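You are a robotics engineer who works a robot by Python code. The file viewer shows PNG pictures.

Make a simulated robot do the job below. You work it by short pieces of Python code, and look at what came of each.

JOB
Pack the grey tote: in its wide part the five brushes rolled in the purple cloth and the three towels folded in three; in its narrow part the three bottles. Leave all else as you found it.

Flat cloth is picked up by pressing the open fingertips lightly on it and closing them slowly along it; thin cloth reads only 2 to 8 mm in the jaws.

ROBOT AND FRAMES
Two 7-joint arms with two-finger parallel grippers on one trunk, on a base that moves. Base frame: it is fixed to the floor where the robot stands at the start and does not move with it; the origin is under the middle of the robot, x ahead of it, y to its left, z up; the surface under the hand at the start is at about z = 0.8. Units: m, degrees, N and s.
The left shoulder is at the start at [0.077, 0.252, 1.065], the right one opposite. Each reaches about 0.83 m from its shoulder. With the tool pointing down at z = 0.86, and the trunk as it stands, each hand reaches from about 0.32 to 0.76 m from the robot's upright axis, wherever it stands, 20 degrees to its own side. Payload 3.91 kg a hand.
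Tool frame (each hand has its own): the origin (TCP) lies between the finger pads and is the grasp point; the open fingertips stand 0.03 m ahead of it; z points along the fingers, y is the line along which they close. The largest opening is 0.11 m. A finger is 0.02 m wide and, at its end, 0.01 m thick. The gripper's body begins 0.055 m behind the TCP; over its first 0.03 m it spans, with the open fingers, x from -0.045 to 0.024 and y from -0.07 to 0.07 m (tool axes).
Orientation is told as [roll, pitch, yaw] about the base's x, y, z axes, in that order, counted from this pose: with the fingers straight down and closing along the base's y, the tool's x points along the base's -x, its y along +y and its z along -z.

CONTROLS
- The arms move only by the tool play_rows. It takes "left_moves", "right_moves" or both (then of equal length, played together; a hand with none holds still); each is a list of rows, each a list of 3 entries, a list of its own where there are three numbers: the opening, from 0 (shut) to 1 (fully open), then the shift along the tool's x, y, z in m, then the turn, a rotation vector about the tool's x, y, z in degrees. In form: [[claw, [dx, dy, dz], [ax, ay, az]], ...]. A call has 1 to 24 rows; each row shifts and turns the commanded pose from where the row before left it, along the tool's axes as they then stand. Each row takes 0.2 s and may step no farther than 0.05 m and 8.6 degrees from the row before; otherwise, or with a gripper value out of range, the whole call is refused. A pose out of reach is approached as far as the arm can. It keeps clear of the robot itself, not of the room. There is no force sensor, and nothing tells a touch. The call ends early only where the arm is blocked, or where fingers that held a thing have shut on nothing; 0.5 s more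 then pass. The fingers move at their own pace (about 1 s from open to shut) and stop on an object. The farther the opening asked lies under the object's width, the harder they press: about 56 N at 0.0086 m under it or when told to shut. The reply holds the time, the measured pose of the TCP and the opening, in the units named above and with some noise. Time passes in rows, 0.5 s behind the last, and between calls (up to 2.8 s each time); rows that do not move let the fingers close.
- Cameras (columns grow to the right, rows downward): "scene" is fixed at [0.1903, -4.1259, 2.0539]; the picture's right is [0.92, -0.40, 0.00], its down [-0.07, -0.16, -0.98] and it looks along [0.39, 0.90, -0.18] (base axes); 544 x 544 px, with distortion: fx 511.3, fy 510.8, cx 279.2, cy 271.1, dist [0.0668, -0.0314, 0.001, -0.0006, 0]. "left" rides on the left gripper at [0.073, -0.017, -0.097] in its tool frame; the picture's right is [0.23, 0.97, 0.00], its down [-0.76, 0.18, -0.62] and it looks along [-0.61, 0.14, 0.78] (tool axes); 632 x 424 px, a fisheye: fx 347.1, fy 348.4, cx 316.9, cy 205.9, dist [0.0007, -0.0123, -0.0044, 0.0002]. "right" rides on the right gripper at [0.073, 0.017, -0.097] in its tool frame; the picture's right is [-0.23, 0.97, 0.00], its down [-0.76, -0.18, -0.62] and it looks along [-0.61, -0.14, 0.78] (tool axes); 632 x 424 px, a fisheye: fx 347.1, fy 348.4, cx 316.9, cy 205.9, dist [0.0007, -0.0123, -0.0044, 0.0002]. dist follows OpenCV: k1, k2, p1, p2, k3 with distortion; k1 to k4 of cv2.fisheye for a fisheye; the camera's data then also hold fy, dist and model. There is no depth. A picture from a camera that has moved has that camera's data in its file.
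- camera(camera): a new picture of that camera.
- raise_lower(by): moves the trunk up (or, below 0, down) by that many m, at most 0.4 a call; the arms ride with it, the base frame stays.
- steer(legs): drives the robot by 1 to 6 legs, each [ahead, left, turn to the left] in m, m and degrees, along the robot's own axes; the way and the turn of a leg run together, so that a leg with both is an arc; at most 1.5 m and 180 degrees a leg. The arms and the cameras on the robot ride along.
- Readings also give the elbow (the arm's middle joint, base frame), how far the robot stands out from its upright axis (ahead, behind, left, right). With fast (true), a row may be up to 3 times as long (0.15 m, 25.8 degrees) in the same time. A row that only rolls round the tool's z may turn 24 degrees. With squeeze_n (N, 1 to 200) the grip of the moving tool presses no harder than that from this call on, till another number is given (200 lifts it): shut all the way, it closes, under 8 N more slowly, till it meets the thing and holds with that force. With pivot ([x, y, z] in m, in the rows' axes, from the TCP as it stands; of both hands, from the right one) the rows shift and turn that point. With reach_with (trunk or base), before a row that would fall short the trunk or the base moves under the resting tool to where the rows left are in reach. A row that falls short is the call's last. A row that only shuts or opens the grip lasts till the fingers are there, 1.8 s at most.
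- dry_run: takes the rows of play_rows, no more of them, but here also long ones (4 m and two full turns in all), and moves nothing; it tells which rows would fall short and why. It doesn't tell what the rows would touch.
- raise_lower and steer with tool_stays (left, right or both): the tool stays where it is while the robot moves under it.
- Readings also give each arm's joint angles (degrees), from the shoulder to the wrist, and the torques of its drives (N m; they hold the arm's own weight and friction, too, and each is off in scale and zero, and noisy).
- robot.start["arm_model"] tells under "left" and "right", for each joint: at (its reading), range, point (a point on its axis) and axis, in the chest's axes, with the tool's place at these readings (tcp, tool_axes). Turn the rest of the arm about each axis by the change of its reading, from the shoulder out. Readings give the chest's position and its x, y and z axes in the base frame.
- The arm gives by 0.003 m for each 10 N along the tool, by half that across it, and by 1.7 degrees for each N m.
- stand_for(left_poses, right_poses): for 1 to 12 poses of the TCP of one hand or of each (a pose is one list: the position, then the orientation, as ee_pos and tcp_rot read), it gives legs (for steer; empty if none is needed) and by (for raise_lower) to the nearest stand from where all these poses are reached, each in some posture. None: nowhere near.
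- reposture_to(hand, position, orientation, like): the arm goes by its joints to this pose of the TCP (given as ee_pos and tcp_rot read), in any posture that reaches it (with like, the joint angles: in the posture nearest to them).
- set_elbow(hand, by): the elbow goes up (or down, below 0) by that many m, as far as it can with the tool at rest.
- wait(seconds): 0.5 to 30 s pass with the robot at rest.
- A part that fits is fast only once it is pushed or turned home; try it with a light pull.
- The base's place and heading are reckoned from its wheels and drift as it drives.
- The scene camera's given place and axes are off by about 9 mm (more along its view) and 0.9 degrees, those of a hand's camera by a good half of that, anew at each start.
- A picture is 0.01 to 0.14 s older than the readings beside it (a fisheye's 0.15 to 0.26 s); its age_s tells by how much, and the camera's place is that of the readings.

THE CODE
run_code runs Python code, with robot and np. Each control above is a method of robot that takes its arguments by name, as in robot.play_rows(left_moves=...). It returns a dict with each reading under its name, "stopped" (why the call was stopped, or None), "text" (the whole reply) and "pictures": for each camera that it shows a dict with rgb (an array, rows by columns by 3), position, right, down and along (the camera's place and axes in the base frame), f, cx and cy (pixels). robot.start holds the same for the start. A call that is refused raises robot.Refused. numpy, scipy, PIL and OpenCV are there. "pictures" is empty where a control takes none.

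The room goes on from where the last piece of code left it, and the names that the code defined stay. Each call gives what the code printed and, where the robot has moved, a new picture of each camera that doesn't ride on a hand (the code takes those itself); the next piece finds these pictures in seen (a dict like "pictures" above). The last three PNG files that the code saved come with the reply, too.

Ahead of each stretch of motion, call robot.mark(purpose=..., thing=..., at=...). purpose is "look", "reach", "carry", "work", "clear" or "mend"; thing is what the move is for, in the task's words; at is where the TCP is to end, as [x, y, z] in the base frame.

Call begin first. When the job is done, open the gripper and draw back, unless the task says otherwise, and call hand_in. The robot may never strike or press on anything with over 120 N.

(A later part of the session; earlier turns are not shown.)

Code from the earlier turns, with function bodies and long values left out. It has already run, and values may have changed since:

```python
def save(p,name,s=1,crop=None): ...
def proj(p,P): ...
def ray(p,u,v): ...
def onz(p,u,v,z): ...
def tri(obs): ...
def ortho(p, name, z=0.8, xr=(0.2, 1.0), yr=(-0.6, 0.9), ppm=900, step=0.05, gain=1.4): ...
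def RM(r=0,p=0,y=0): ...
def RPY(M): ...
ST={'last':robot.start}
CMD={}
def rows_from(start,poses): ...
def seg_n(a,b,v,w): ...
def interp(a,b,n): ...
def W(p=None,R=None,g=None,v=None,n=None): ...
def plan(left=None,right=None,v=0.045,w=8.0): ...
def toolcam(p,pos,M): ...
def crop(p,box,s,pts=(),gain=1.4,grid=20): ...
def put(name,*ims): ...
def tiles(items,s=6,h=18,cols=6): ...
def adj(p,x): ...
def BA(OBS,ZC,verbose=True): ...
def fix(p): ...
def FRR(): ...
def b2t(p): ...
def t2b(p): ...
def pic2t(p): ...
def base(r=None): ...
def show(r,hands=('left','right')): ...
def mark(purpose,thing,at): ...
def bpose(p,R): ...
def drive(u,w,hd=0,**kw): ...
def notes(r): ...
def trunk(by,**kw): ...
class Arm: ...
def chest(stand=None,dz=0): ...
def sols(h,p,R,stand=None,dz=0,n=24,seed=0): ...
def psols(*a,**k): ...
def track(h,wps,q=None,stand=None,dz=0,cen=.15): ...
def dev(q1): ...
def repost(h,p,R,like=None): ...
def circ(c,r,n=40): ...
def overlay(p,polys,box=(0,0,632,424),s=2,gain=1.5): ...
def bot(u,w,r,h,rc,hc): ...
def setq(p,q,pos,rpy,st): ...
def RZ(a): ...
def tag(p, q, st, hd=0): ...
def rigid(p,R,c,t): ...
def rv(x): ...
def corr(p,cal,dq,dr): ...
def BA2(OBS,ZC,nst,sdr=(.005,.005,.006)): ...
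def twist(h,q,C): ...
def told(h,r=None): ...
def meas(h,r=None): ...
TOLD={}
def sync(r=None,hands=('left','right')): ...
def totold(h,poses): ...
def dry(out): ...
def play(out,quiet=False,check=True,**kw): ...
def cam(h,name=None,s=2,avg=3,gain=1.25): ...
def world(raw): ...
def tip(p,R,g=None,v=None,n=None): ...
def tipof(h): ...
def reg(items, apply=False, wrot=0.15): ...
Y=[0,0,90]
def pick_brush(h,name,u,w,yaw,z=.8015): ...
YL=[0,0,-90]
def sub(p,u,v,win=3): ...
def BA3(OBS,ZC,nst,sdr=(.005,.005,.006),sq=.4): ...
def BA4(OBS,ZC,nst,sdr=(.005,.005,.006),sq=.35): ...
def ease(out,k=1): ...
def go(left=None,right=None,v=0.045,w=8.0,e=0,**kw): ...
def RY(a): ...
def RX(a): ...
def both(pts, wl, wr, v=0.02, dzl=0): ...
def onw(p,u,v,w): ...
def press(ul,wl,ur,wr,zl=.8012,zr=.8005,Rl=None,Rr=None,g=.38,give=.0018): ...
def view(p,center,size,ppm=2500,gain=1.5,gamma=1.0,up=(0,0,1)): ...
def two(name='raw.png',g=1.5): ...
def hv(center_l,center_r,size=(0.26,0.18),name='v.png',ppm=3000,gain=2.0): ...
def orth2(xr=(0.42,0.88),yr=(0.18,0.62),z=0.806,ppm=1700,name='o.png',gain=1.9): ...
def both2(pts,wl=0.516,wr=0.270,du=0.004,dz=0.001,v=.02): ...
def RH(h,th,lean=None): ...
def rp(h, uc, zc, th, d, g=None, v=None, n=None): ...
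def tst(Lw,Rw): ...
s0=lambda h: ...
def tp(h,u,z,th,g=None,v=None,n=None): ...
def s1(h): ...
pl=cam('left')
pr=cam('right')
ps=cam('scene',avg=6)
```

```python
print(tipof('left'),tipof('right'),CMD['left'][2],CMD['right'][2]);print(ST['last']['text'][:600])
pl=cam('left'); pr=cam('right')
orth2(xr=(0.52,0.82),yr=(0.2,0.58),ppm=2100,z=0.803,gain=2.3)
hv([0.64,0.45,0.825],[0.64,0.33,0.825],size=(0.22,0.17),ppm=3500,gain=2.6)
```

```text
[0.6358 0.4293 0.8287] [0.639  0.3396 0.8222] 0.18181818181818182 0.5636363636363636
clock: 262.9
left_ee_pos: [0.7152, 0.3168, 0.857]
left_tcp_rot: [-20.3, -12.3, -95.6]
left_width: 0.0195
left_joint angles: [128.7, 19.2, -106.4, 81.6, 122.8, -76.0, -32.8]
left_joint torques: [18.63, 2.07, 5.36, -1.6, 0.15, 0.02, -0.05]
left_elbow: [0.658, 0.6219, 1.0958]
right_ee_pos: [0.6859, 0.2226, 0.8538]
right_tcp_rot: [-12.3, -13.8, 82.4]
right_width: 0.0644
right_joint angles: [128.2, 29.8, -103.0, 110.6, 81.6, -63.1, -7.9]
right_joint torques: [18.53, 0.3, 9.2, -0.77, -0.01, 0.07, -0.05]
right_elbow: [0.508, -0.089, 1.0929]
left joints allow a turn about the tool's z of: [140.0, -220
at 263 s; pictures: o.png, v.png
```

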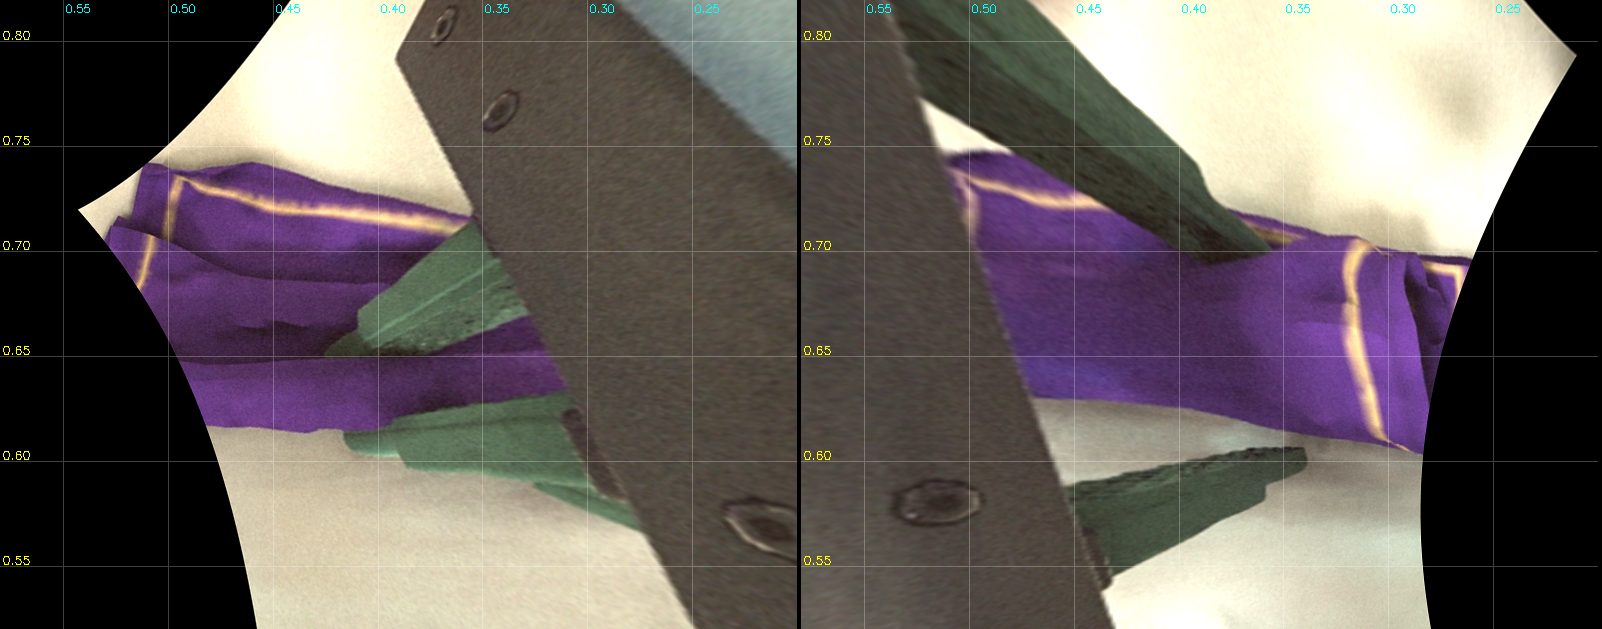

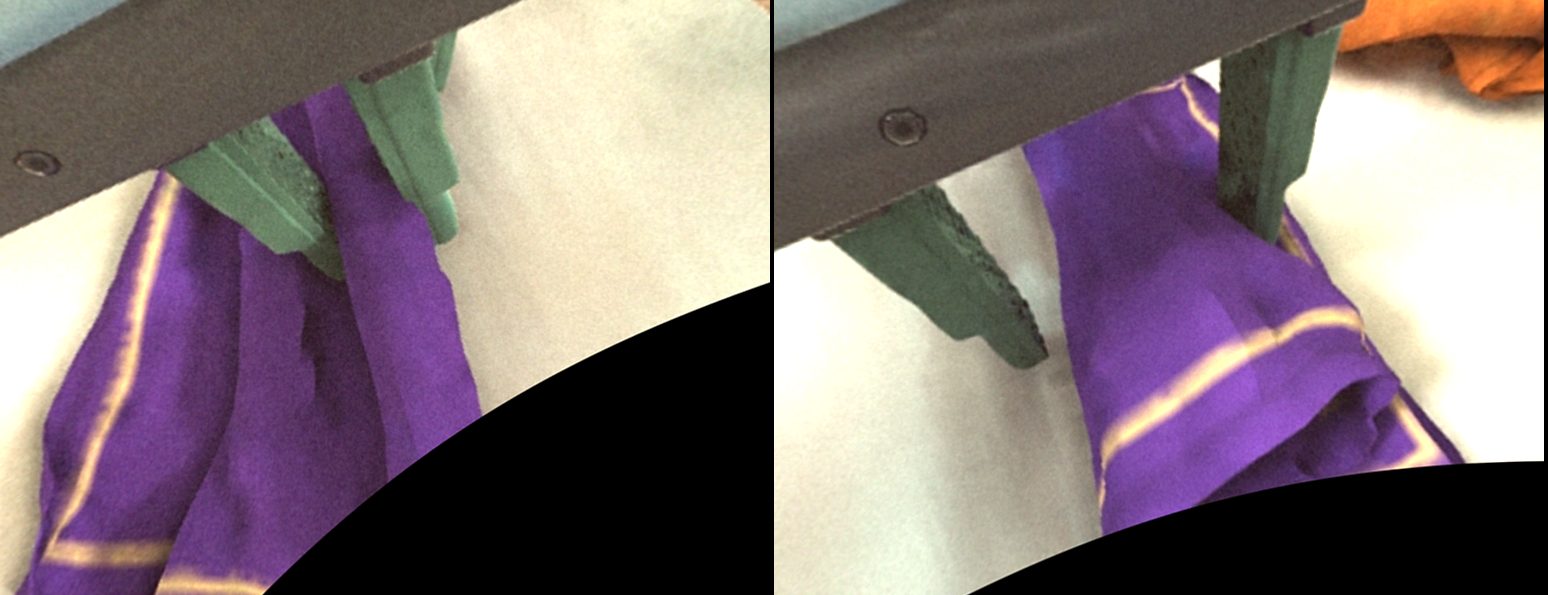

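```python
mark('mend','purple cloth',[0.66,0.62,0.905])
r=go(left=[tp('left',0.636,0.830,20,0.06/0.11,n=3),tp('left',0.645,0.868,10,0.8,v=.025),tip([0.665,0.60,0.88],RX(-42)@RM(*YL),0.9)],
     right=[tp('right',0.639,0.826,-12,0.075/0.11,n=3),tp('right',0.635,0.872,-4,0.8,v=.025),tip([0.63,0.20,0.897],RX(38)@RM(*Y),0.8)],e=2)
pl=cam('left'); pr=cam('right')
orth2(xr=(0.52,0.82),yr=(0.2,0.58),ppm=2100,z=0.81,gain=2.3)
put('v.png',view(pl,[0.67,0.51,0.82],(0.17,0.13),4500,2.8),view(pr,[0.65,0.28,0.82],(0.17,0.13),4500,2.8))
```

```text
NOTE ['stopped in row 3 (left hand): the arm was blocked; the commanded pose is now the measured one']
t 264.2 stopped: stopped in row 3 (left hand): the arm was blocked; the commanded pose is now the measured one base [ 0.1354  0.3915 -0.3204] chest [0.1941 0.3931 1.0771] trunk [-0.33, 0.185]
  left [0.6457 0.4355 0.8612] [-19.5 -12.5 -85.4] w 0.0599 meas-cmd mm [ -19.3 -184.6  -41.1] J [129.2, 19.4, -106.1, 82.2, 122.5, -75.9, -32.1] elb [0.53 0.73 1.1 ]
  right [0.6326 0.3333 0.853 ] [-12.4 -12.4  92.6] w 0.0755 meas-cmd mm [  2.6 151.8 -67.6] J [128.4, 29.7, -102.7, 110.7, 81.7, -63.5, -7.8] elb [0.51 0.   1.09]
Traceback (most recent call last):
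  File "code98", line 3, in <module>
    r=go(left=[tp('left',0.636,0.830,20,0.06/0.11,n=3),tp('left',0.645,0.868,10,0.8,v=.025),tip([0.665,0.60,0.88],RX(-42)@RM(*YL),0.9)],
  File "code40", line 45, in go
    return play(o,**kw)
  File "code19", line 44, in play
    show(r,tuple(out)); sync(r,tuple(out)); raise RuntimeError('STOPPED %s'%r['stopped'])
                                            ^^^^^^^^^^^^^^^^^^^^^^^^^^^^^^^^^^^^^^^^^^^^^
RuntimeError: STOPPED stopped in row 3 (left hand): the arm was blocked; the commanded pose is now the measured one
at 264 s; pictures: scene
```

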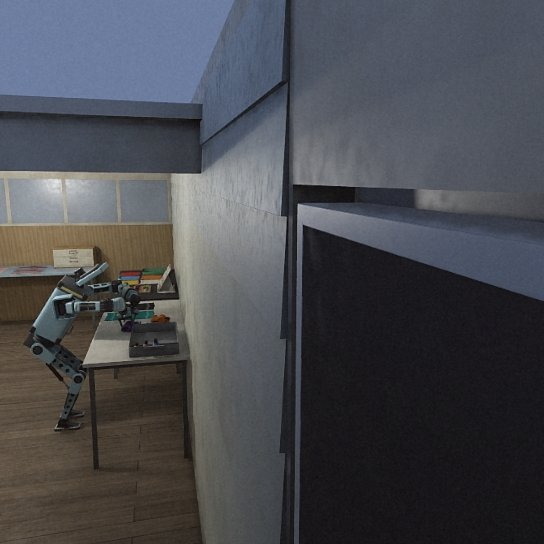

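```python
CMD['left'][2]=0.06/0.11;TOLD['left'][2]=0.06/0.11;CMD['right'][2]=0.075/0.11;TOLD['right'][2]=0.075/0.11
r=go(left=[tp('left',0.640,0.855,18,v=.015),tp('left',0.648,0.878,8,0.7,v=.025),tip([0.665,0.60,0.88],RX(-42)@RM(*YL),0.9)],
     right=[tp('right',0.638,0.848,-11,v=.015),tp('right',0.635,0.878,-4,0.8,v=.025),tip([0.63,0.20,0.897],RX(38)@RM(*Y),0.8)],e=2)
pl=cam('left'); pr=cam('right')
orth2(xr=(0.52,0.82),yr=(0.2,0.58),ppm=2100,z=0.81,gain=2.3)
put('v.png',view(pl,[0.67,0.51,0.82],(0.17,0.13),4500,2.8),view(pr,[0.65,0.28,0.82],(0.17,0.13),4500,2.8))
```

```text
t 267.7 stopped: None base [ 0.1354  0.3915 -0.3204] chest [0.1941 0.3928 1.0754] trunk [-0.33, 0.185]
  left [0.6658 0.6203 0.9008] [ -0.3 -42.3 -89.9] w 0.0979 meas-cmd mm [ 0.8  0.3 -1.5] J [124.6, 59.2, -97.3, 97.7, 127.9, -61.2, -62.9] elb [0.41 0.92 1.07]
  right [0.6305 0.1812 0.9204] [ -0.2 -37.9  90. ] w 0.0875 meas-cmd mm [ 0.5 -0.3 -0.2] J [120.5, 61.2, -86.7, 107.6, 118.0, -64.0, -49.4] elb [ 0.4  -0.14  1.06]
at 268 s; pictures: scene, o.png, v.png
```

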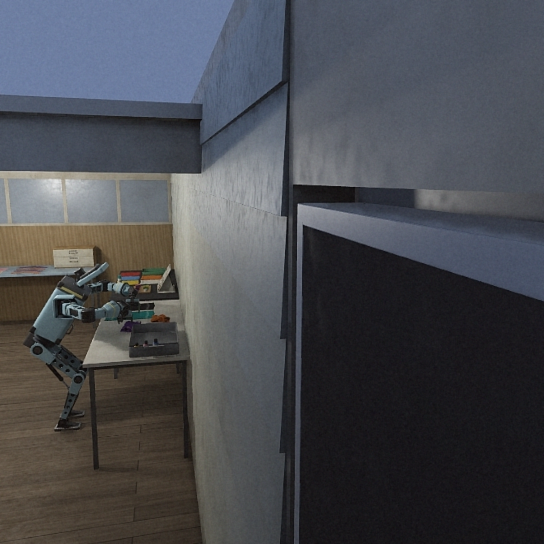

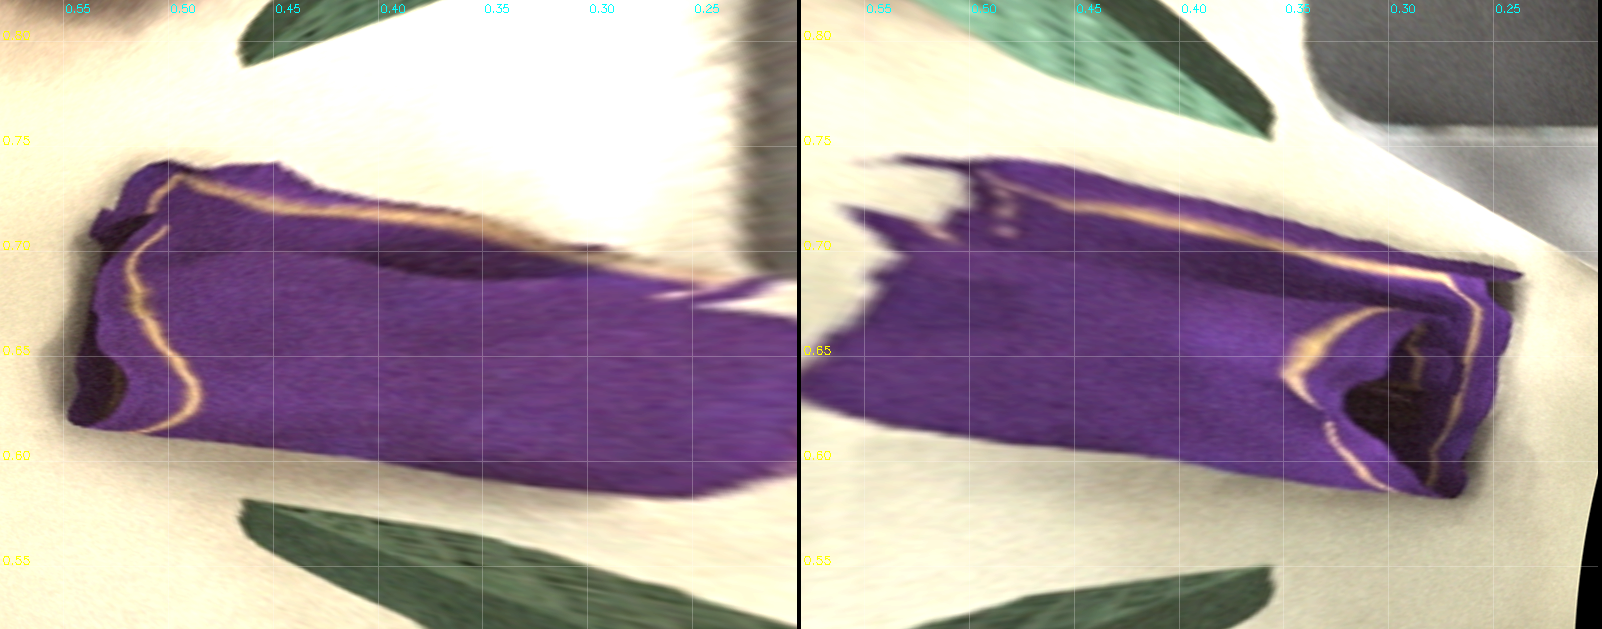

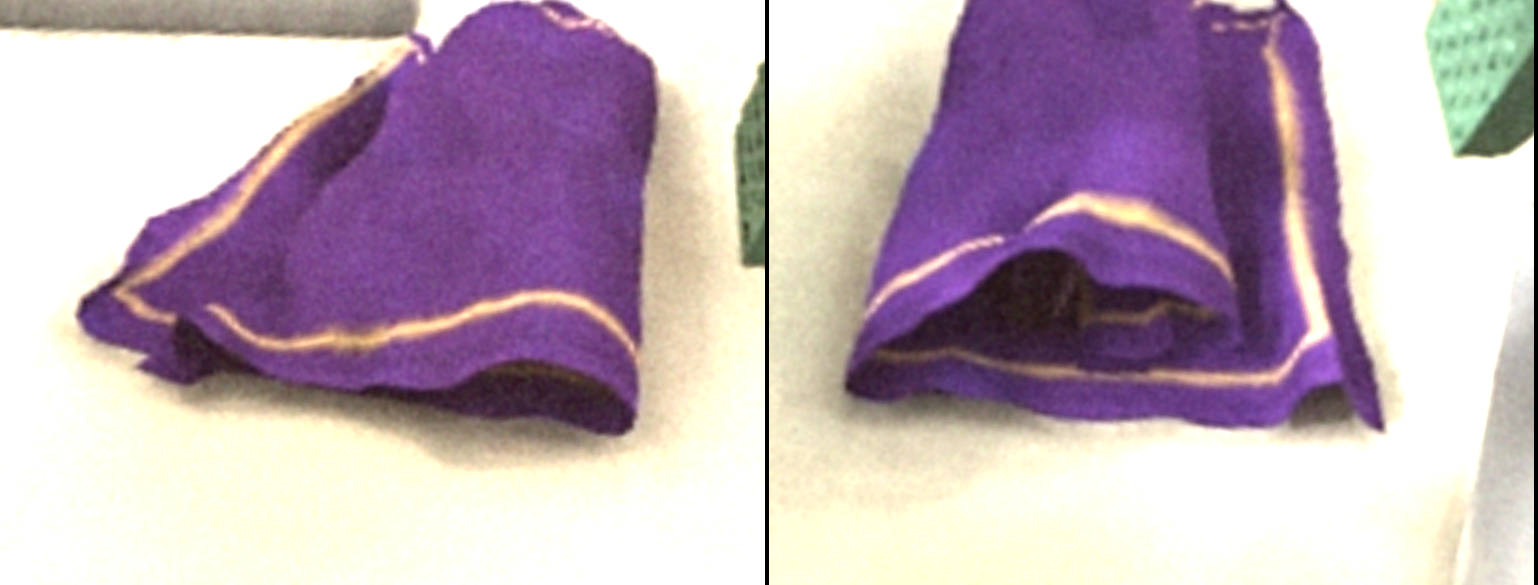

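```python
YAW=-9.
def RHy(h,th,lean=5.,yaw=None): return RZ(YAW if yaw is None else yaw)@RH(h,th,lean)
ef=np.array([np.cos(np.radians(YAW)),np.sin(np.radians(YAW)),0])
ANC={'left':np.array([0.7150,0.445,0]),'right':np.array([0.6935,0.325,0])}   # far fingertip centre
def s4(h,x,zf,th,v=None,n=None):
    # far fingertip centre at ANC with height zf, opening x
    a=np.radians(th);k=x/2+0.005
    p=ANC[h]-k*np.cos(a)*ef;p[2]=zf+k*np.sin(a)
    return tip(p,RHy(h,th),x/0.11,v,n)
mark('work','purple cloth',[0.694,0.325,0.835])
r=go(left=[s4('left',0.002,0.86,12,v=.04),s4('left',0.002,0.818,12,v=.02),s4('left',0.002,0.8048,12,v=.007)],
     right=[s4('right',0.002,0.86,12,v=.04),s4('right',0.002,0.816,12,v=.02),s4('right',0.002,0.8028,12,v=.007)],squeeze_n=20)
print(tipof('left'),tipof('right'))
pl=cam('left'); pr=cam('right')
hv([0.68,0.47,0.815],[0.66,0.30,0.815],size=(0.2,0.15),ppm=3800,gain=2.4)
```

```text
t 270.7 stopped: None base [ 0.1353  0.3915 -0.3204] chest [0.1916 0.3932 1.078 ] trunk [-0.33, 0.185]
  left [0.7143 0.4473 0.8425] [-12.3  -5.3 -97.9] w 0.0573 meas-cmd mm [-1.4 -0.2  7.2] J [127.3, 9.4, -108.6, 61.8, 115.7, -83.1, -50.4] elb [0.54 0.67 1.09]
  right [0.6934 0.3242 0.8434] [13.  -5.5 79.7] w 0.0463 meas-cmd mm [-0.1  1.8 10.1] J [124.3, 17.6, -101.1, 73.5, 110.1, -80.2, -27.5] elb [0.54 0.07 1.07]
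[0.7076 0.4455 0.8133] [0.6873 0.3282 0.8143]
at 273 s; pictures: scene, v.png
```

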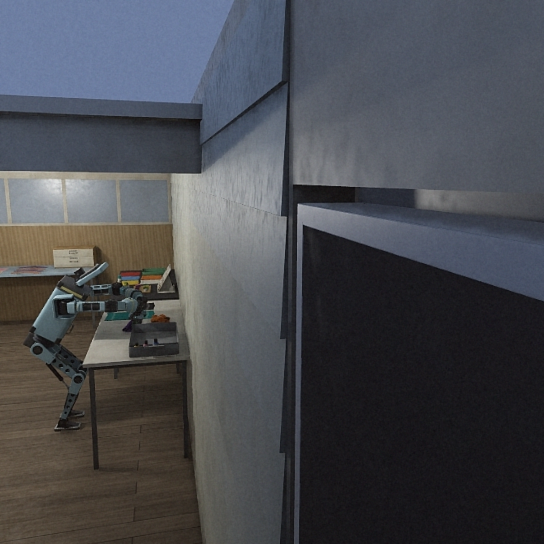

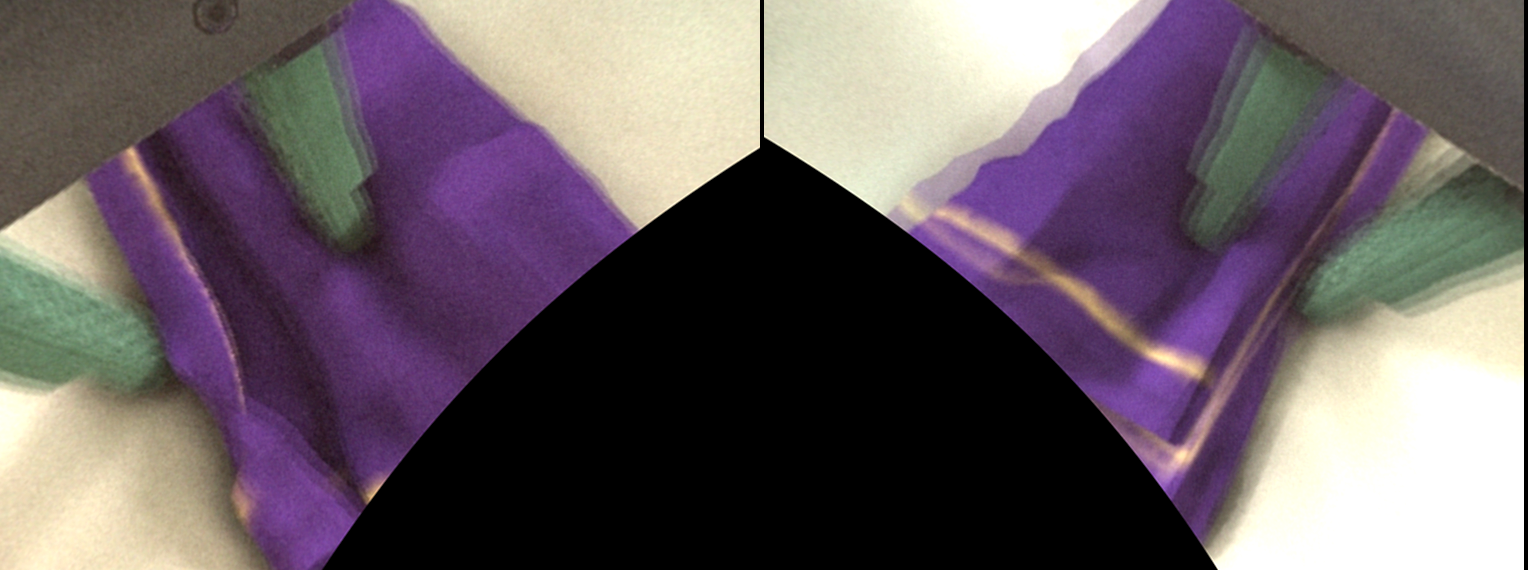

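```python
pl=cam('left'); pr=cam('right')
hv([0.68,0.47,0.815],[0.66,0.30,0.815],size=(0.2,0.15),ppm=3800,gain=2.4)
orth2(xr=(0.52,0.82),yr=(0.2,0.58),ppm=2100,z=0.805,gain=2.3)
```

```text
at 273 s; pictures: v.png, o.png
```

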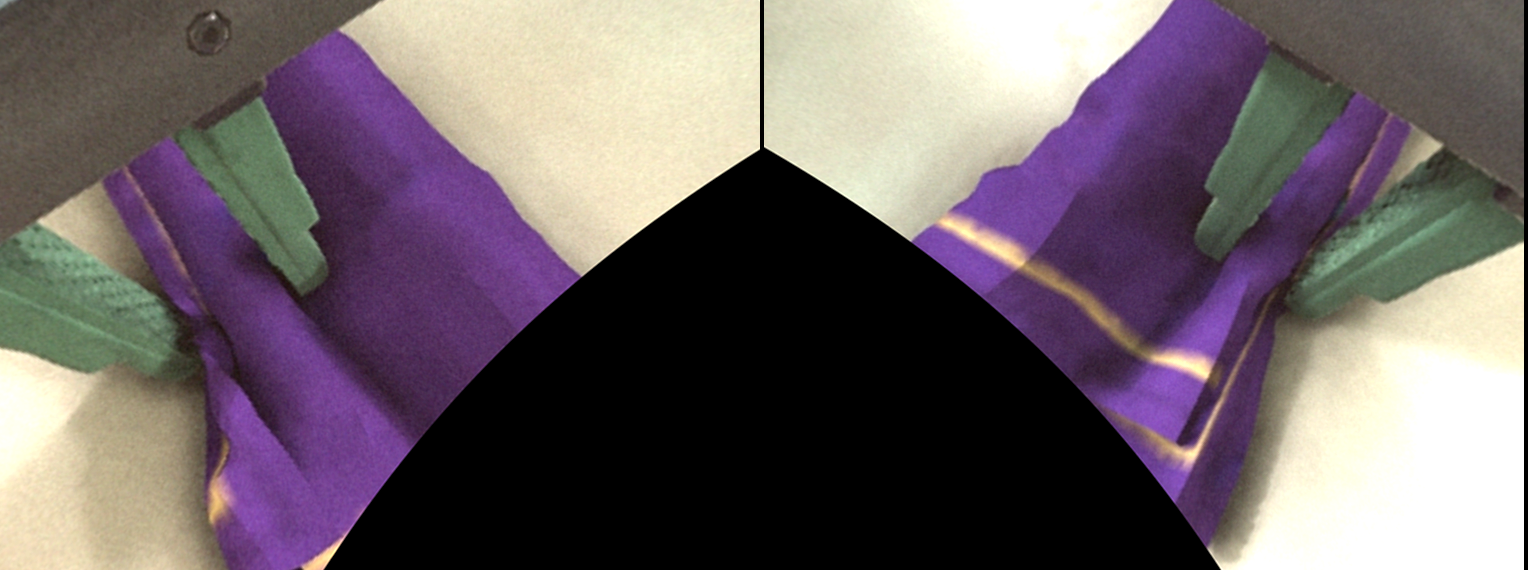

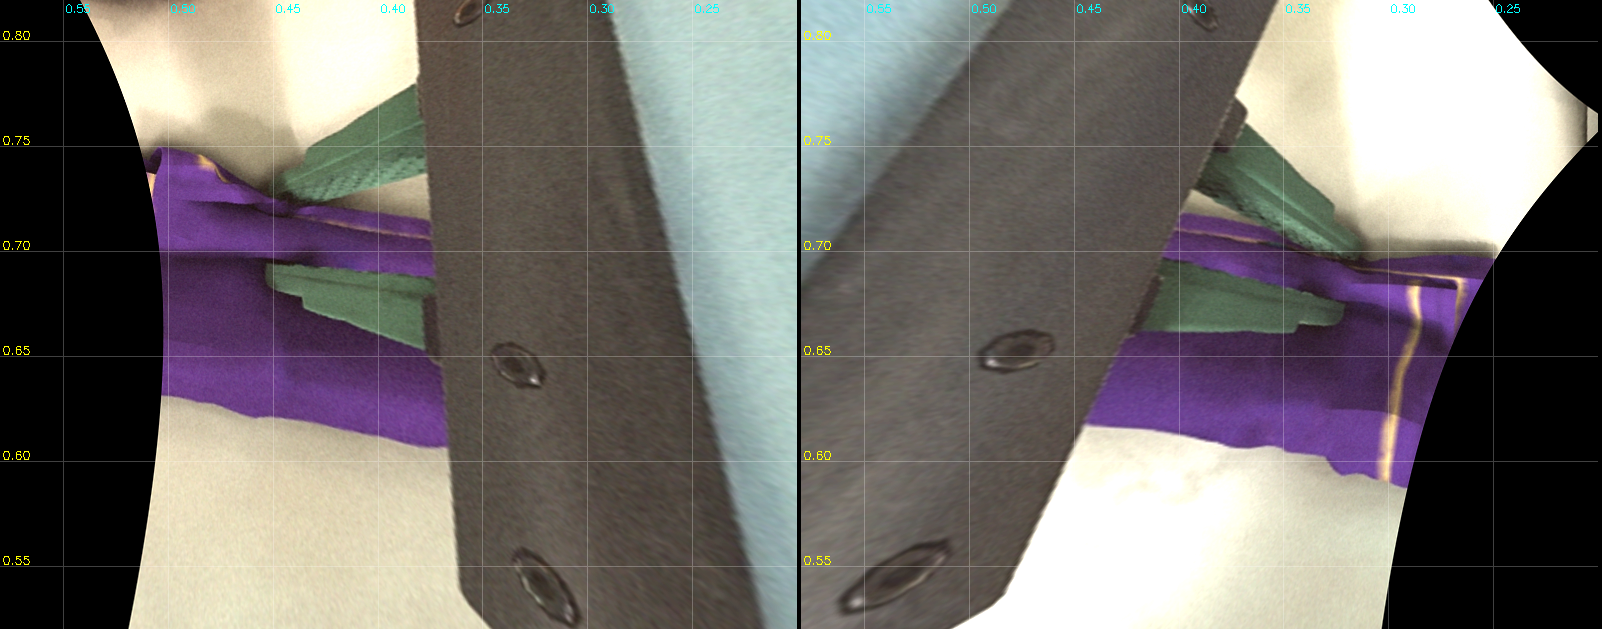

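```python
def sn(h,pn,x,th,v=None,n=None):
    # near fingertip centre at pn, opening x
    a=np.radians(th);k=x/2+0.005
    p=np.array(pn,float)+k*np.cos(a)*ef;p[2]=pn[2]-k*np.sin(a)
    return tip(p,RHy(h,th),x/0.11,v,n)
mark('mend','purple cloth',[0.69,0.325,0.88])
r=go(left=[sn('left',[0.686,0.449,0.8190],0.034,11,n=2),sn('left',[0.655,0.454,0.8200],0.068,6,n=5),sn('left',[0.655,0.454,0.852],0.068,6,v=.02),s4('left',0.002,0.858,12,n=2)],
     right=[sn('right',[0.670,0.329,0.8175],0.026,11,n=2),sn('right',[0.638,0.334,0.8185],0.064,6,n=5),sn('right',[0.638,0.334,0.852],0.064,6,v=.02),s4('right',0.002,0.858,12,n=2)],squeeze_n=200,e=2)
pl=cam('left'); pr=cam('right')
hv([0.68,0.47,0.815],[0.66,0.30,0.815],size=(0.2,0.15),ppm=3800,gain=2.4)
orth2(xr=(0.52,0.82),yr=(0.2,0.58),ppm=2100,z=0.808,gain=2.3)
```

```text
t 275.9 stopped: None base [ 0.1353  0.3915 -0.3204] chest [0.1938 0.393  1.0774] trunk [-0.33, 0.185]
  left [0.7155 0.4473 0.8874] [-12.3  -5.  -98.2] w 0.0 meas-cmd mm [-0.2 -0.2 -1.1] J [131.5, 10.0, -106.9, 62.7, 117.5, -87.1, -49.7] elb [0.54 0.67 1.11]
  right [0.694  0.322  0.8879] [12.2 -5.1 80. ] w 0.0 meas-cmd mm [ 0.6 -0.4 -0.6] J [128.8, 18.3, -99.7, 75.1, 112.1, -83.7, -26.2] elb [0.53 0.06 1.1 ]
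at 276 s; pictures: scene, v.png, o.png
```

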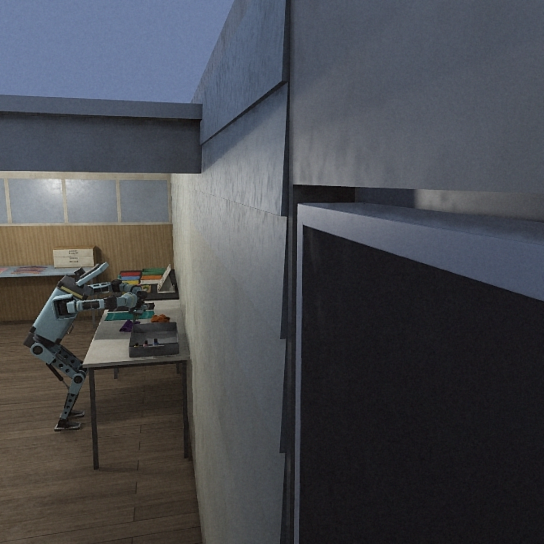

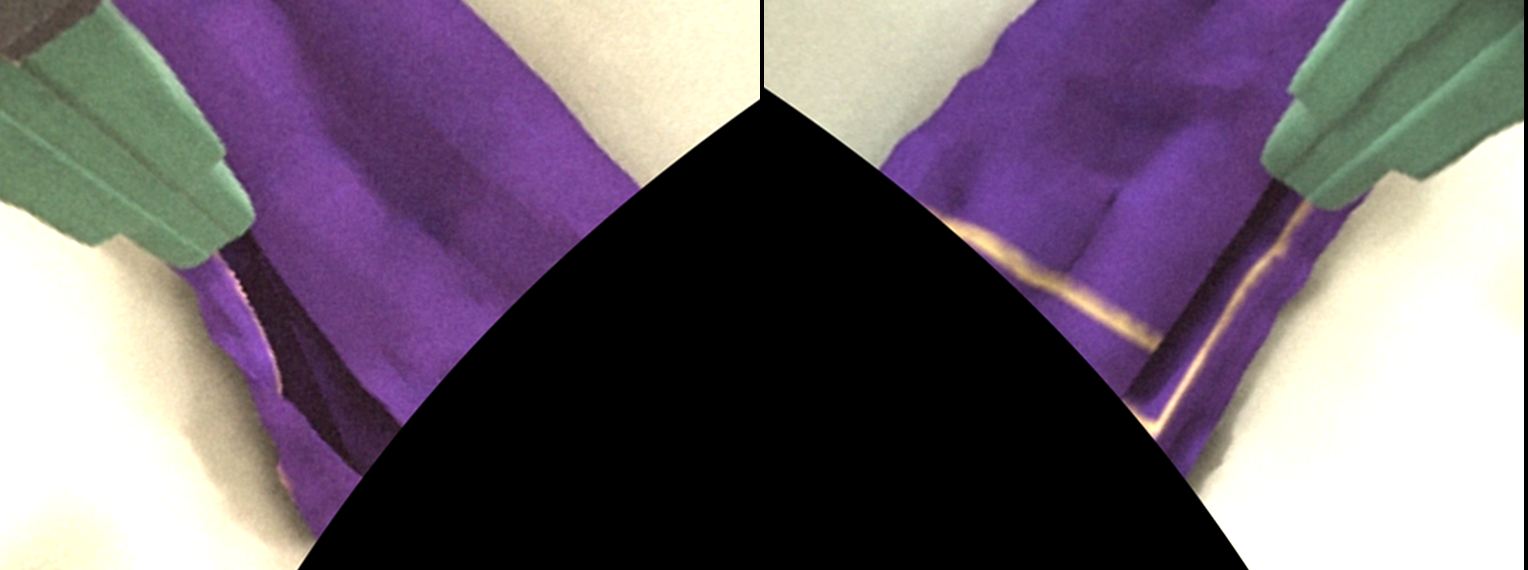

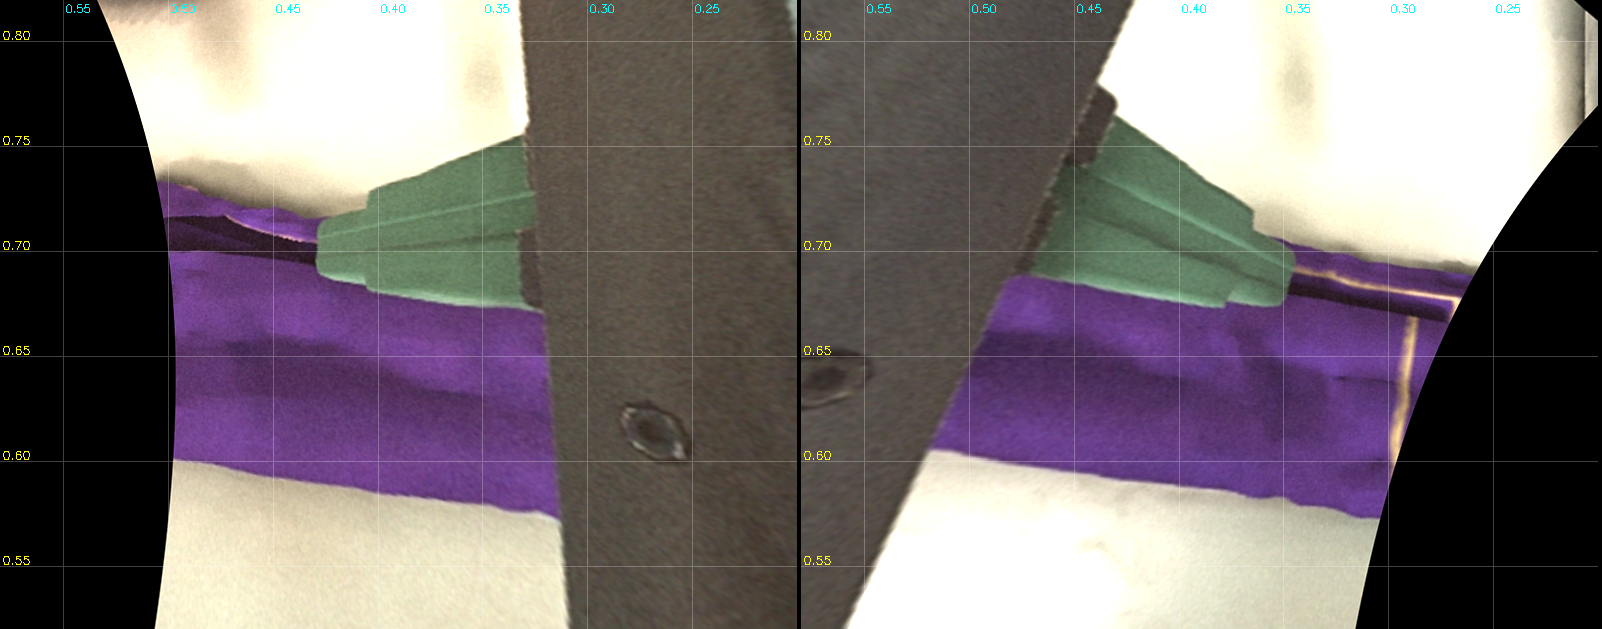

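```python
ANC={'left':np.array([0.7130,0.445,0]),'right':np.array([0.6920,0.325,0])}
mark('work','purple cloth',[0.693,0.325,0.835])
r=go(left=[s4('left',0.002,0.820,12,v=.02),s4('left',0.002,0.8050,12,v=.006)],
     right=[s4('right',0.002,0.818,12,v=.02),s4('right',0.002,0.8026,12,v=.006)])
print(tipof('left'),tipof('right'))
pl=cam('left'); pr=cam('right')
hv([0.68,0.47,0.815],[0.66,0.30,0.815],size=(0.2,0.15),ppm=3800,gain=2.4)
orth2(xr=(0.52,0.82),yr=(0.2,0.58),ppm=2100,z=0.804,gain=2.3)
```

```text
t 277.5 stopped: None base [ 0.1353  0.3915 -0.3204] chest [0.1932 0.393  1.0762] trunk [-0.33, 0.185]
  left [0.7136 0.4471 0.8369] [-12.1  -5.  -98.1] w 0.0 meas-cmd mm [-0.1 -0.4  1.4] J [127.6, 9.6, -109.4, 62.8, 115.7, -82.3, -50.1] elb [0.54 0.67 1.09]
  right [0.6923 0.3225 0.8347] [12.  -5.1 80. ] w 0.0 meas-cmd mm [0.4 0.1 1.6] J [123.8, 18.1, -100.8, 74.9, 108.2, -79.8, -26.5] elb [0.54 0.07 1.07]
[0.707  0.4454 0.8077] [0.6866 0.3261 0.8055]
at 278 s; pictures: scene, v.png, o.png
```

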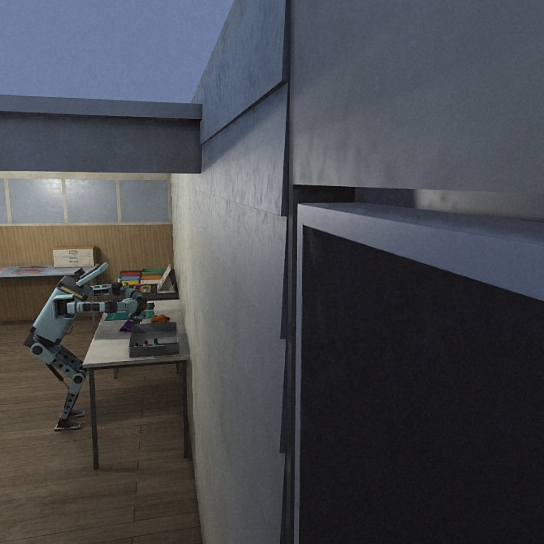

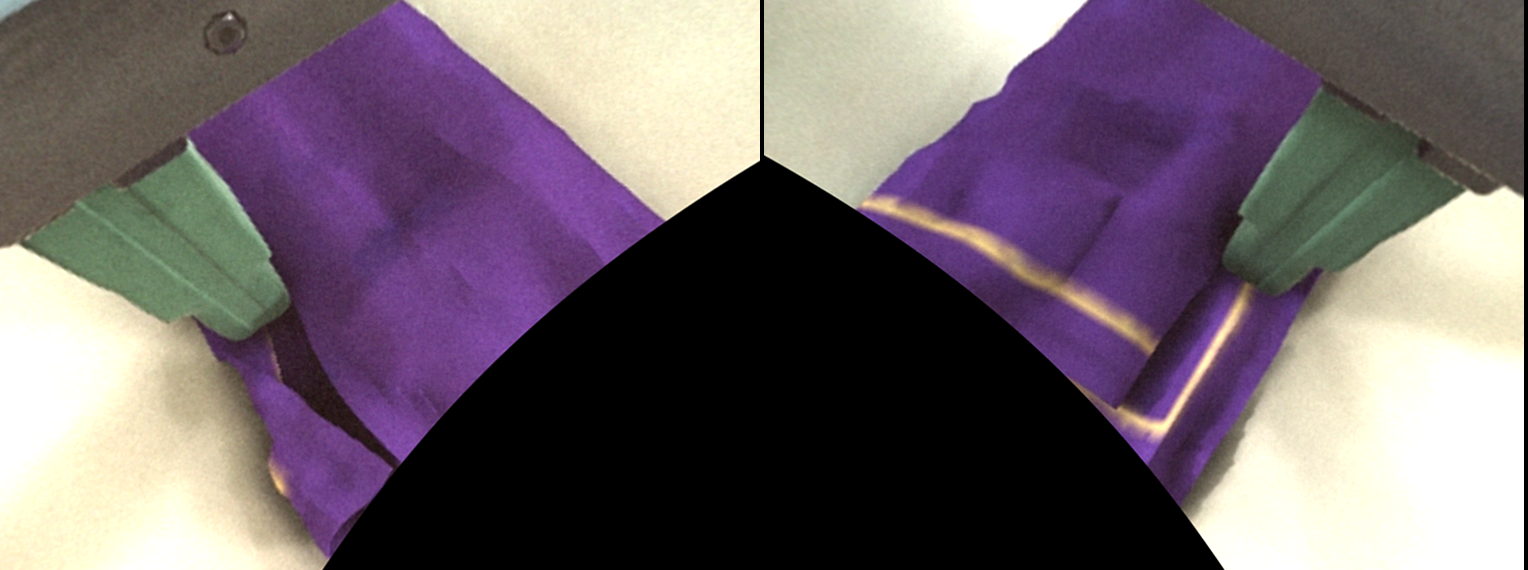

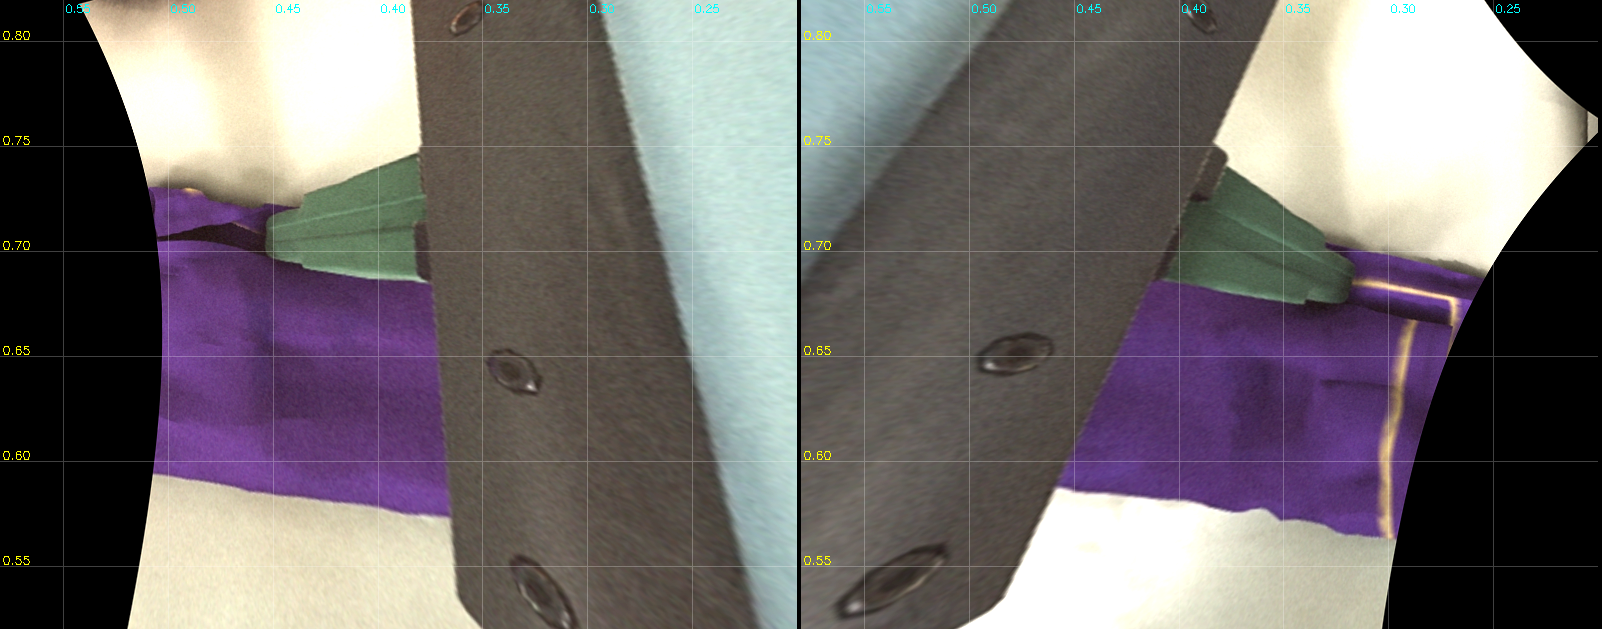

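```python
def rake(h,pts): return [s4(h,x,(0.8044 if h=='left' else 0.8020)-0.0001*(12-th),th,n=n) for x,th,n in pts]
pts=[(0.014,11,2),(0.025,8,2),(0.04,5.6,3),(0.06,4,4)]
mark('work','purple cloth',[0.66,0.33,0.835])
r=go(left=rake('left',pts),right=rake('right',pts),e=2)
print(tipof('left'),tipof('right'))
pl=cam('left'); pr=cam('right')
hv([0.66,0.47,0.815],[0.64,0.30,0.815],size=(0.2,0.15),ppm=3800,gain=2.4)
orth2(xr=(0.50,0.80),yr=(0.2,0.58),ppm=2100,z=0.804,gain=2.3)
```

```text
t 280.3 stopped: None base [ 0.1354  0.3915 -0.3204] chest [0.1933 0.3925 1.0771] trunk [-0.33, 0.185]
  left [0.682  0.4517 0.8383] [ -3.3  -5.1 -98.7] w 0.0587 meas-cmd mm [ 1.1 -1.   2.4] J [131.3, 17.4, -110.7, 83.5, 107.5, -71.5, -37.8] elb [0.53 0.72 1.11]
  right [0.6601 0.3277 0.8357] [ 3.3 -5.2 80.7] w 0.0588 meas-cmd mm [0.9 0.2 2.2] J [127.1, 22.0, -103.8, 91.3, 99.6, -72.5, -13.8] elb [0.53 0.04 1.09]
[0.6799 0.4493 0.8084] [0.6588 0.3307 0.8058]
at 280 s; pictures: scene, v.png, o.png
```

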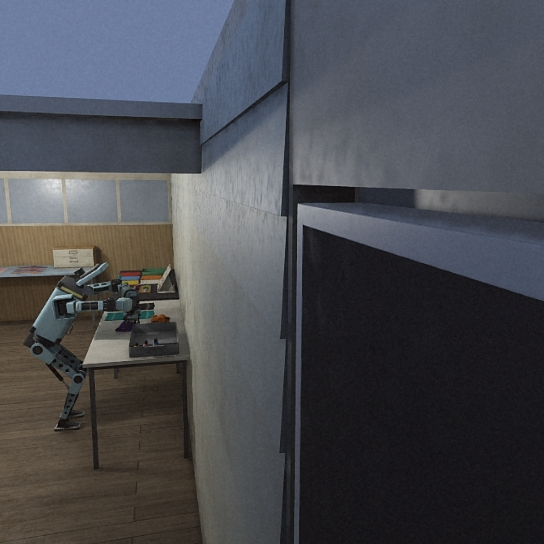

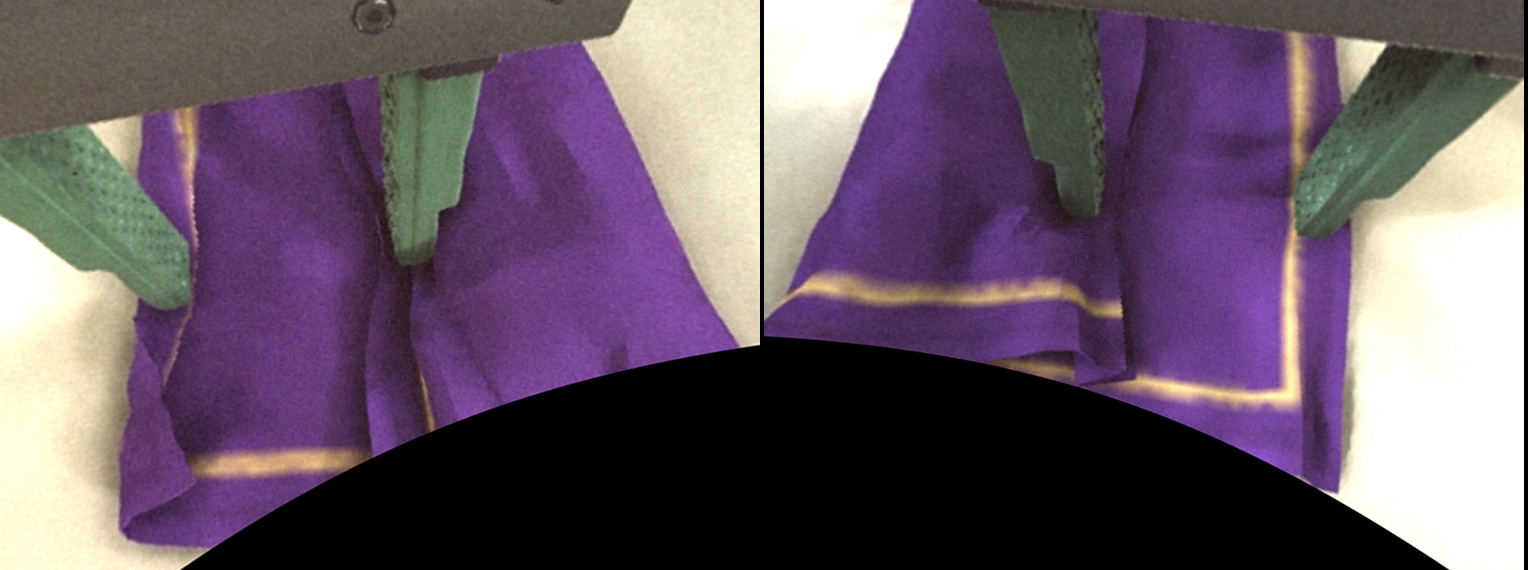

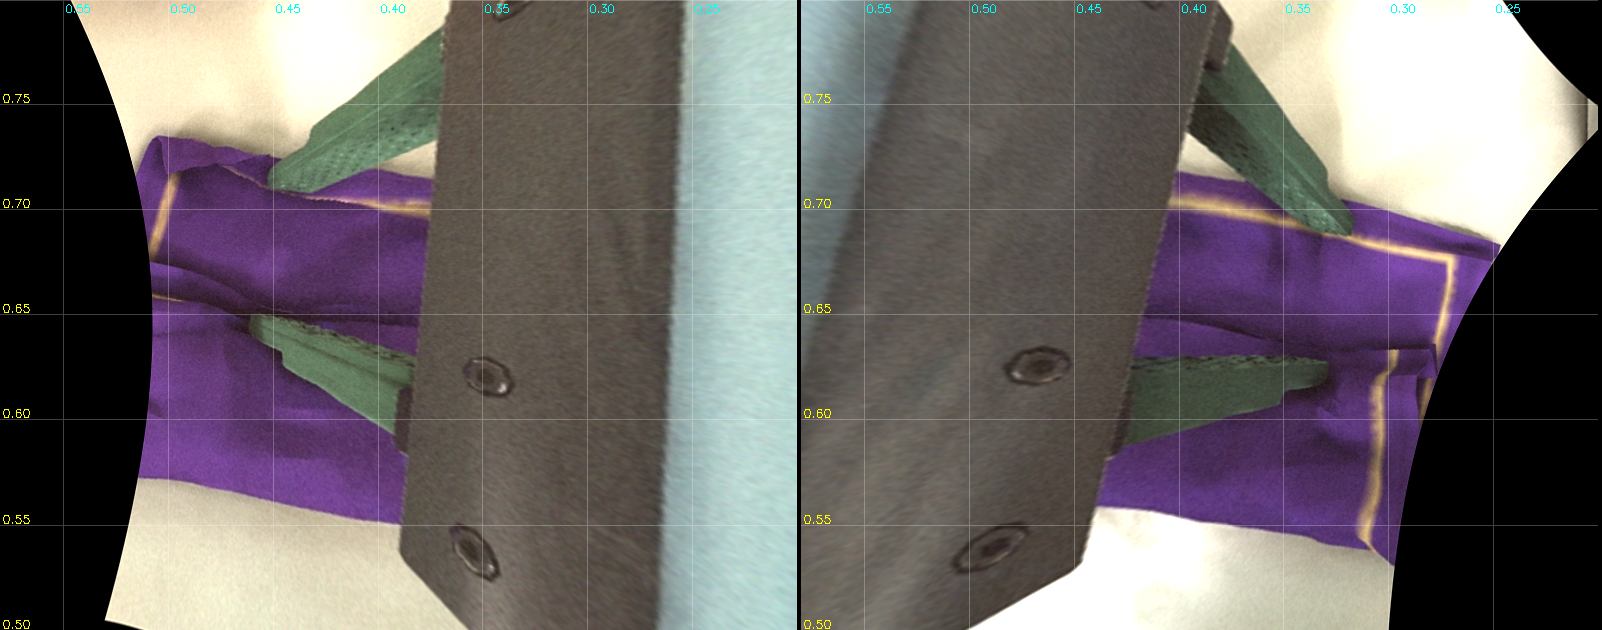

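```python
pts=[(0.078,3.0,3),(0.096,2.4,4)]
r=go(left=rake('left',pts),right=rake('right',pts),e=2)
print(tipof('left'),tipof('right'))
pl=cam('left'); pr=cam('right')
hv([0.63,0.47,0.815],[0.61,0.30,0.815],size=(0.22,0.15),ppm=3500,gain=2.4)
orth2(xr=(0.48,0.78),yr=(0.2,0.58),ppm=2100,z=0.804,gain=2.3)
```

```text
t 282.2 stopped: None base [ 0.1353  0.3914 -0.3204] chest [0.193  0.3929 1.0784] trunk [-0.33, 0.185]
  left [0.6632 0.4549 0.8376] [ -2.   -5.6 -99.2] w 0.0946 meas-cmd mm [ 0.8 -0.8  2.1] J [132.8, 19.7, -112.1, 90.2, 105.8, -68.5, -34.1] elb [0.53 0.73 1.12]
  right [0.6417 0.3308 0.8355] [ 2.5 -5.2 80.8] w 0.0951 meas-cmd mm [1.1 0.3 2.4] J [127.3, 23.0, -104.1, 96.2, 97.6, -71.5, -9.6] elb [0.53 0.04 1.09]
[0.6617 0.4522 0.8078] [0.6408 0.3337 0.8056]
at 282 s; pictures: scene, v.png, o.png
```

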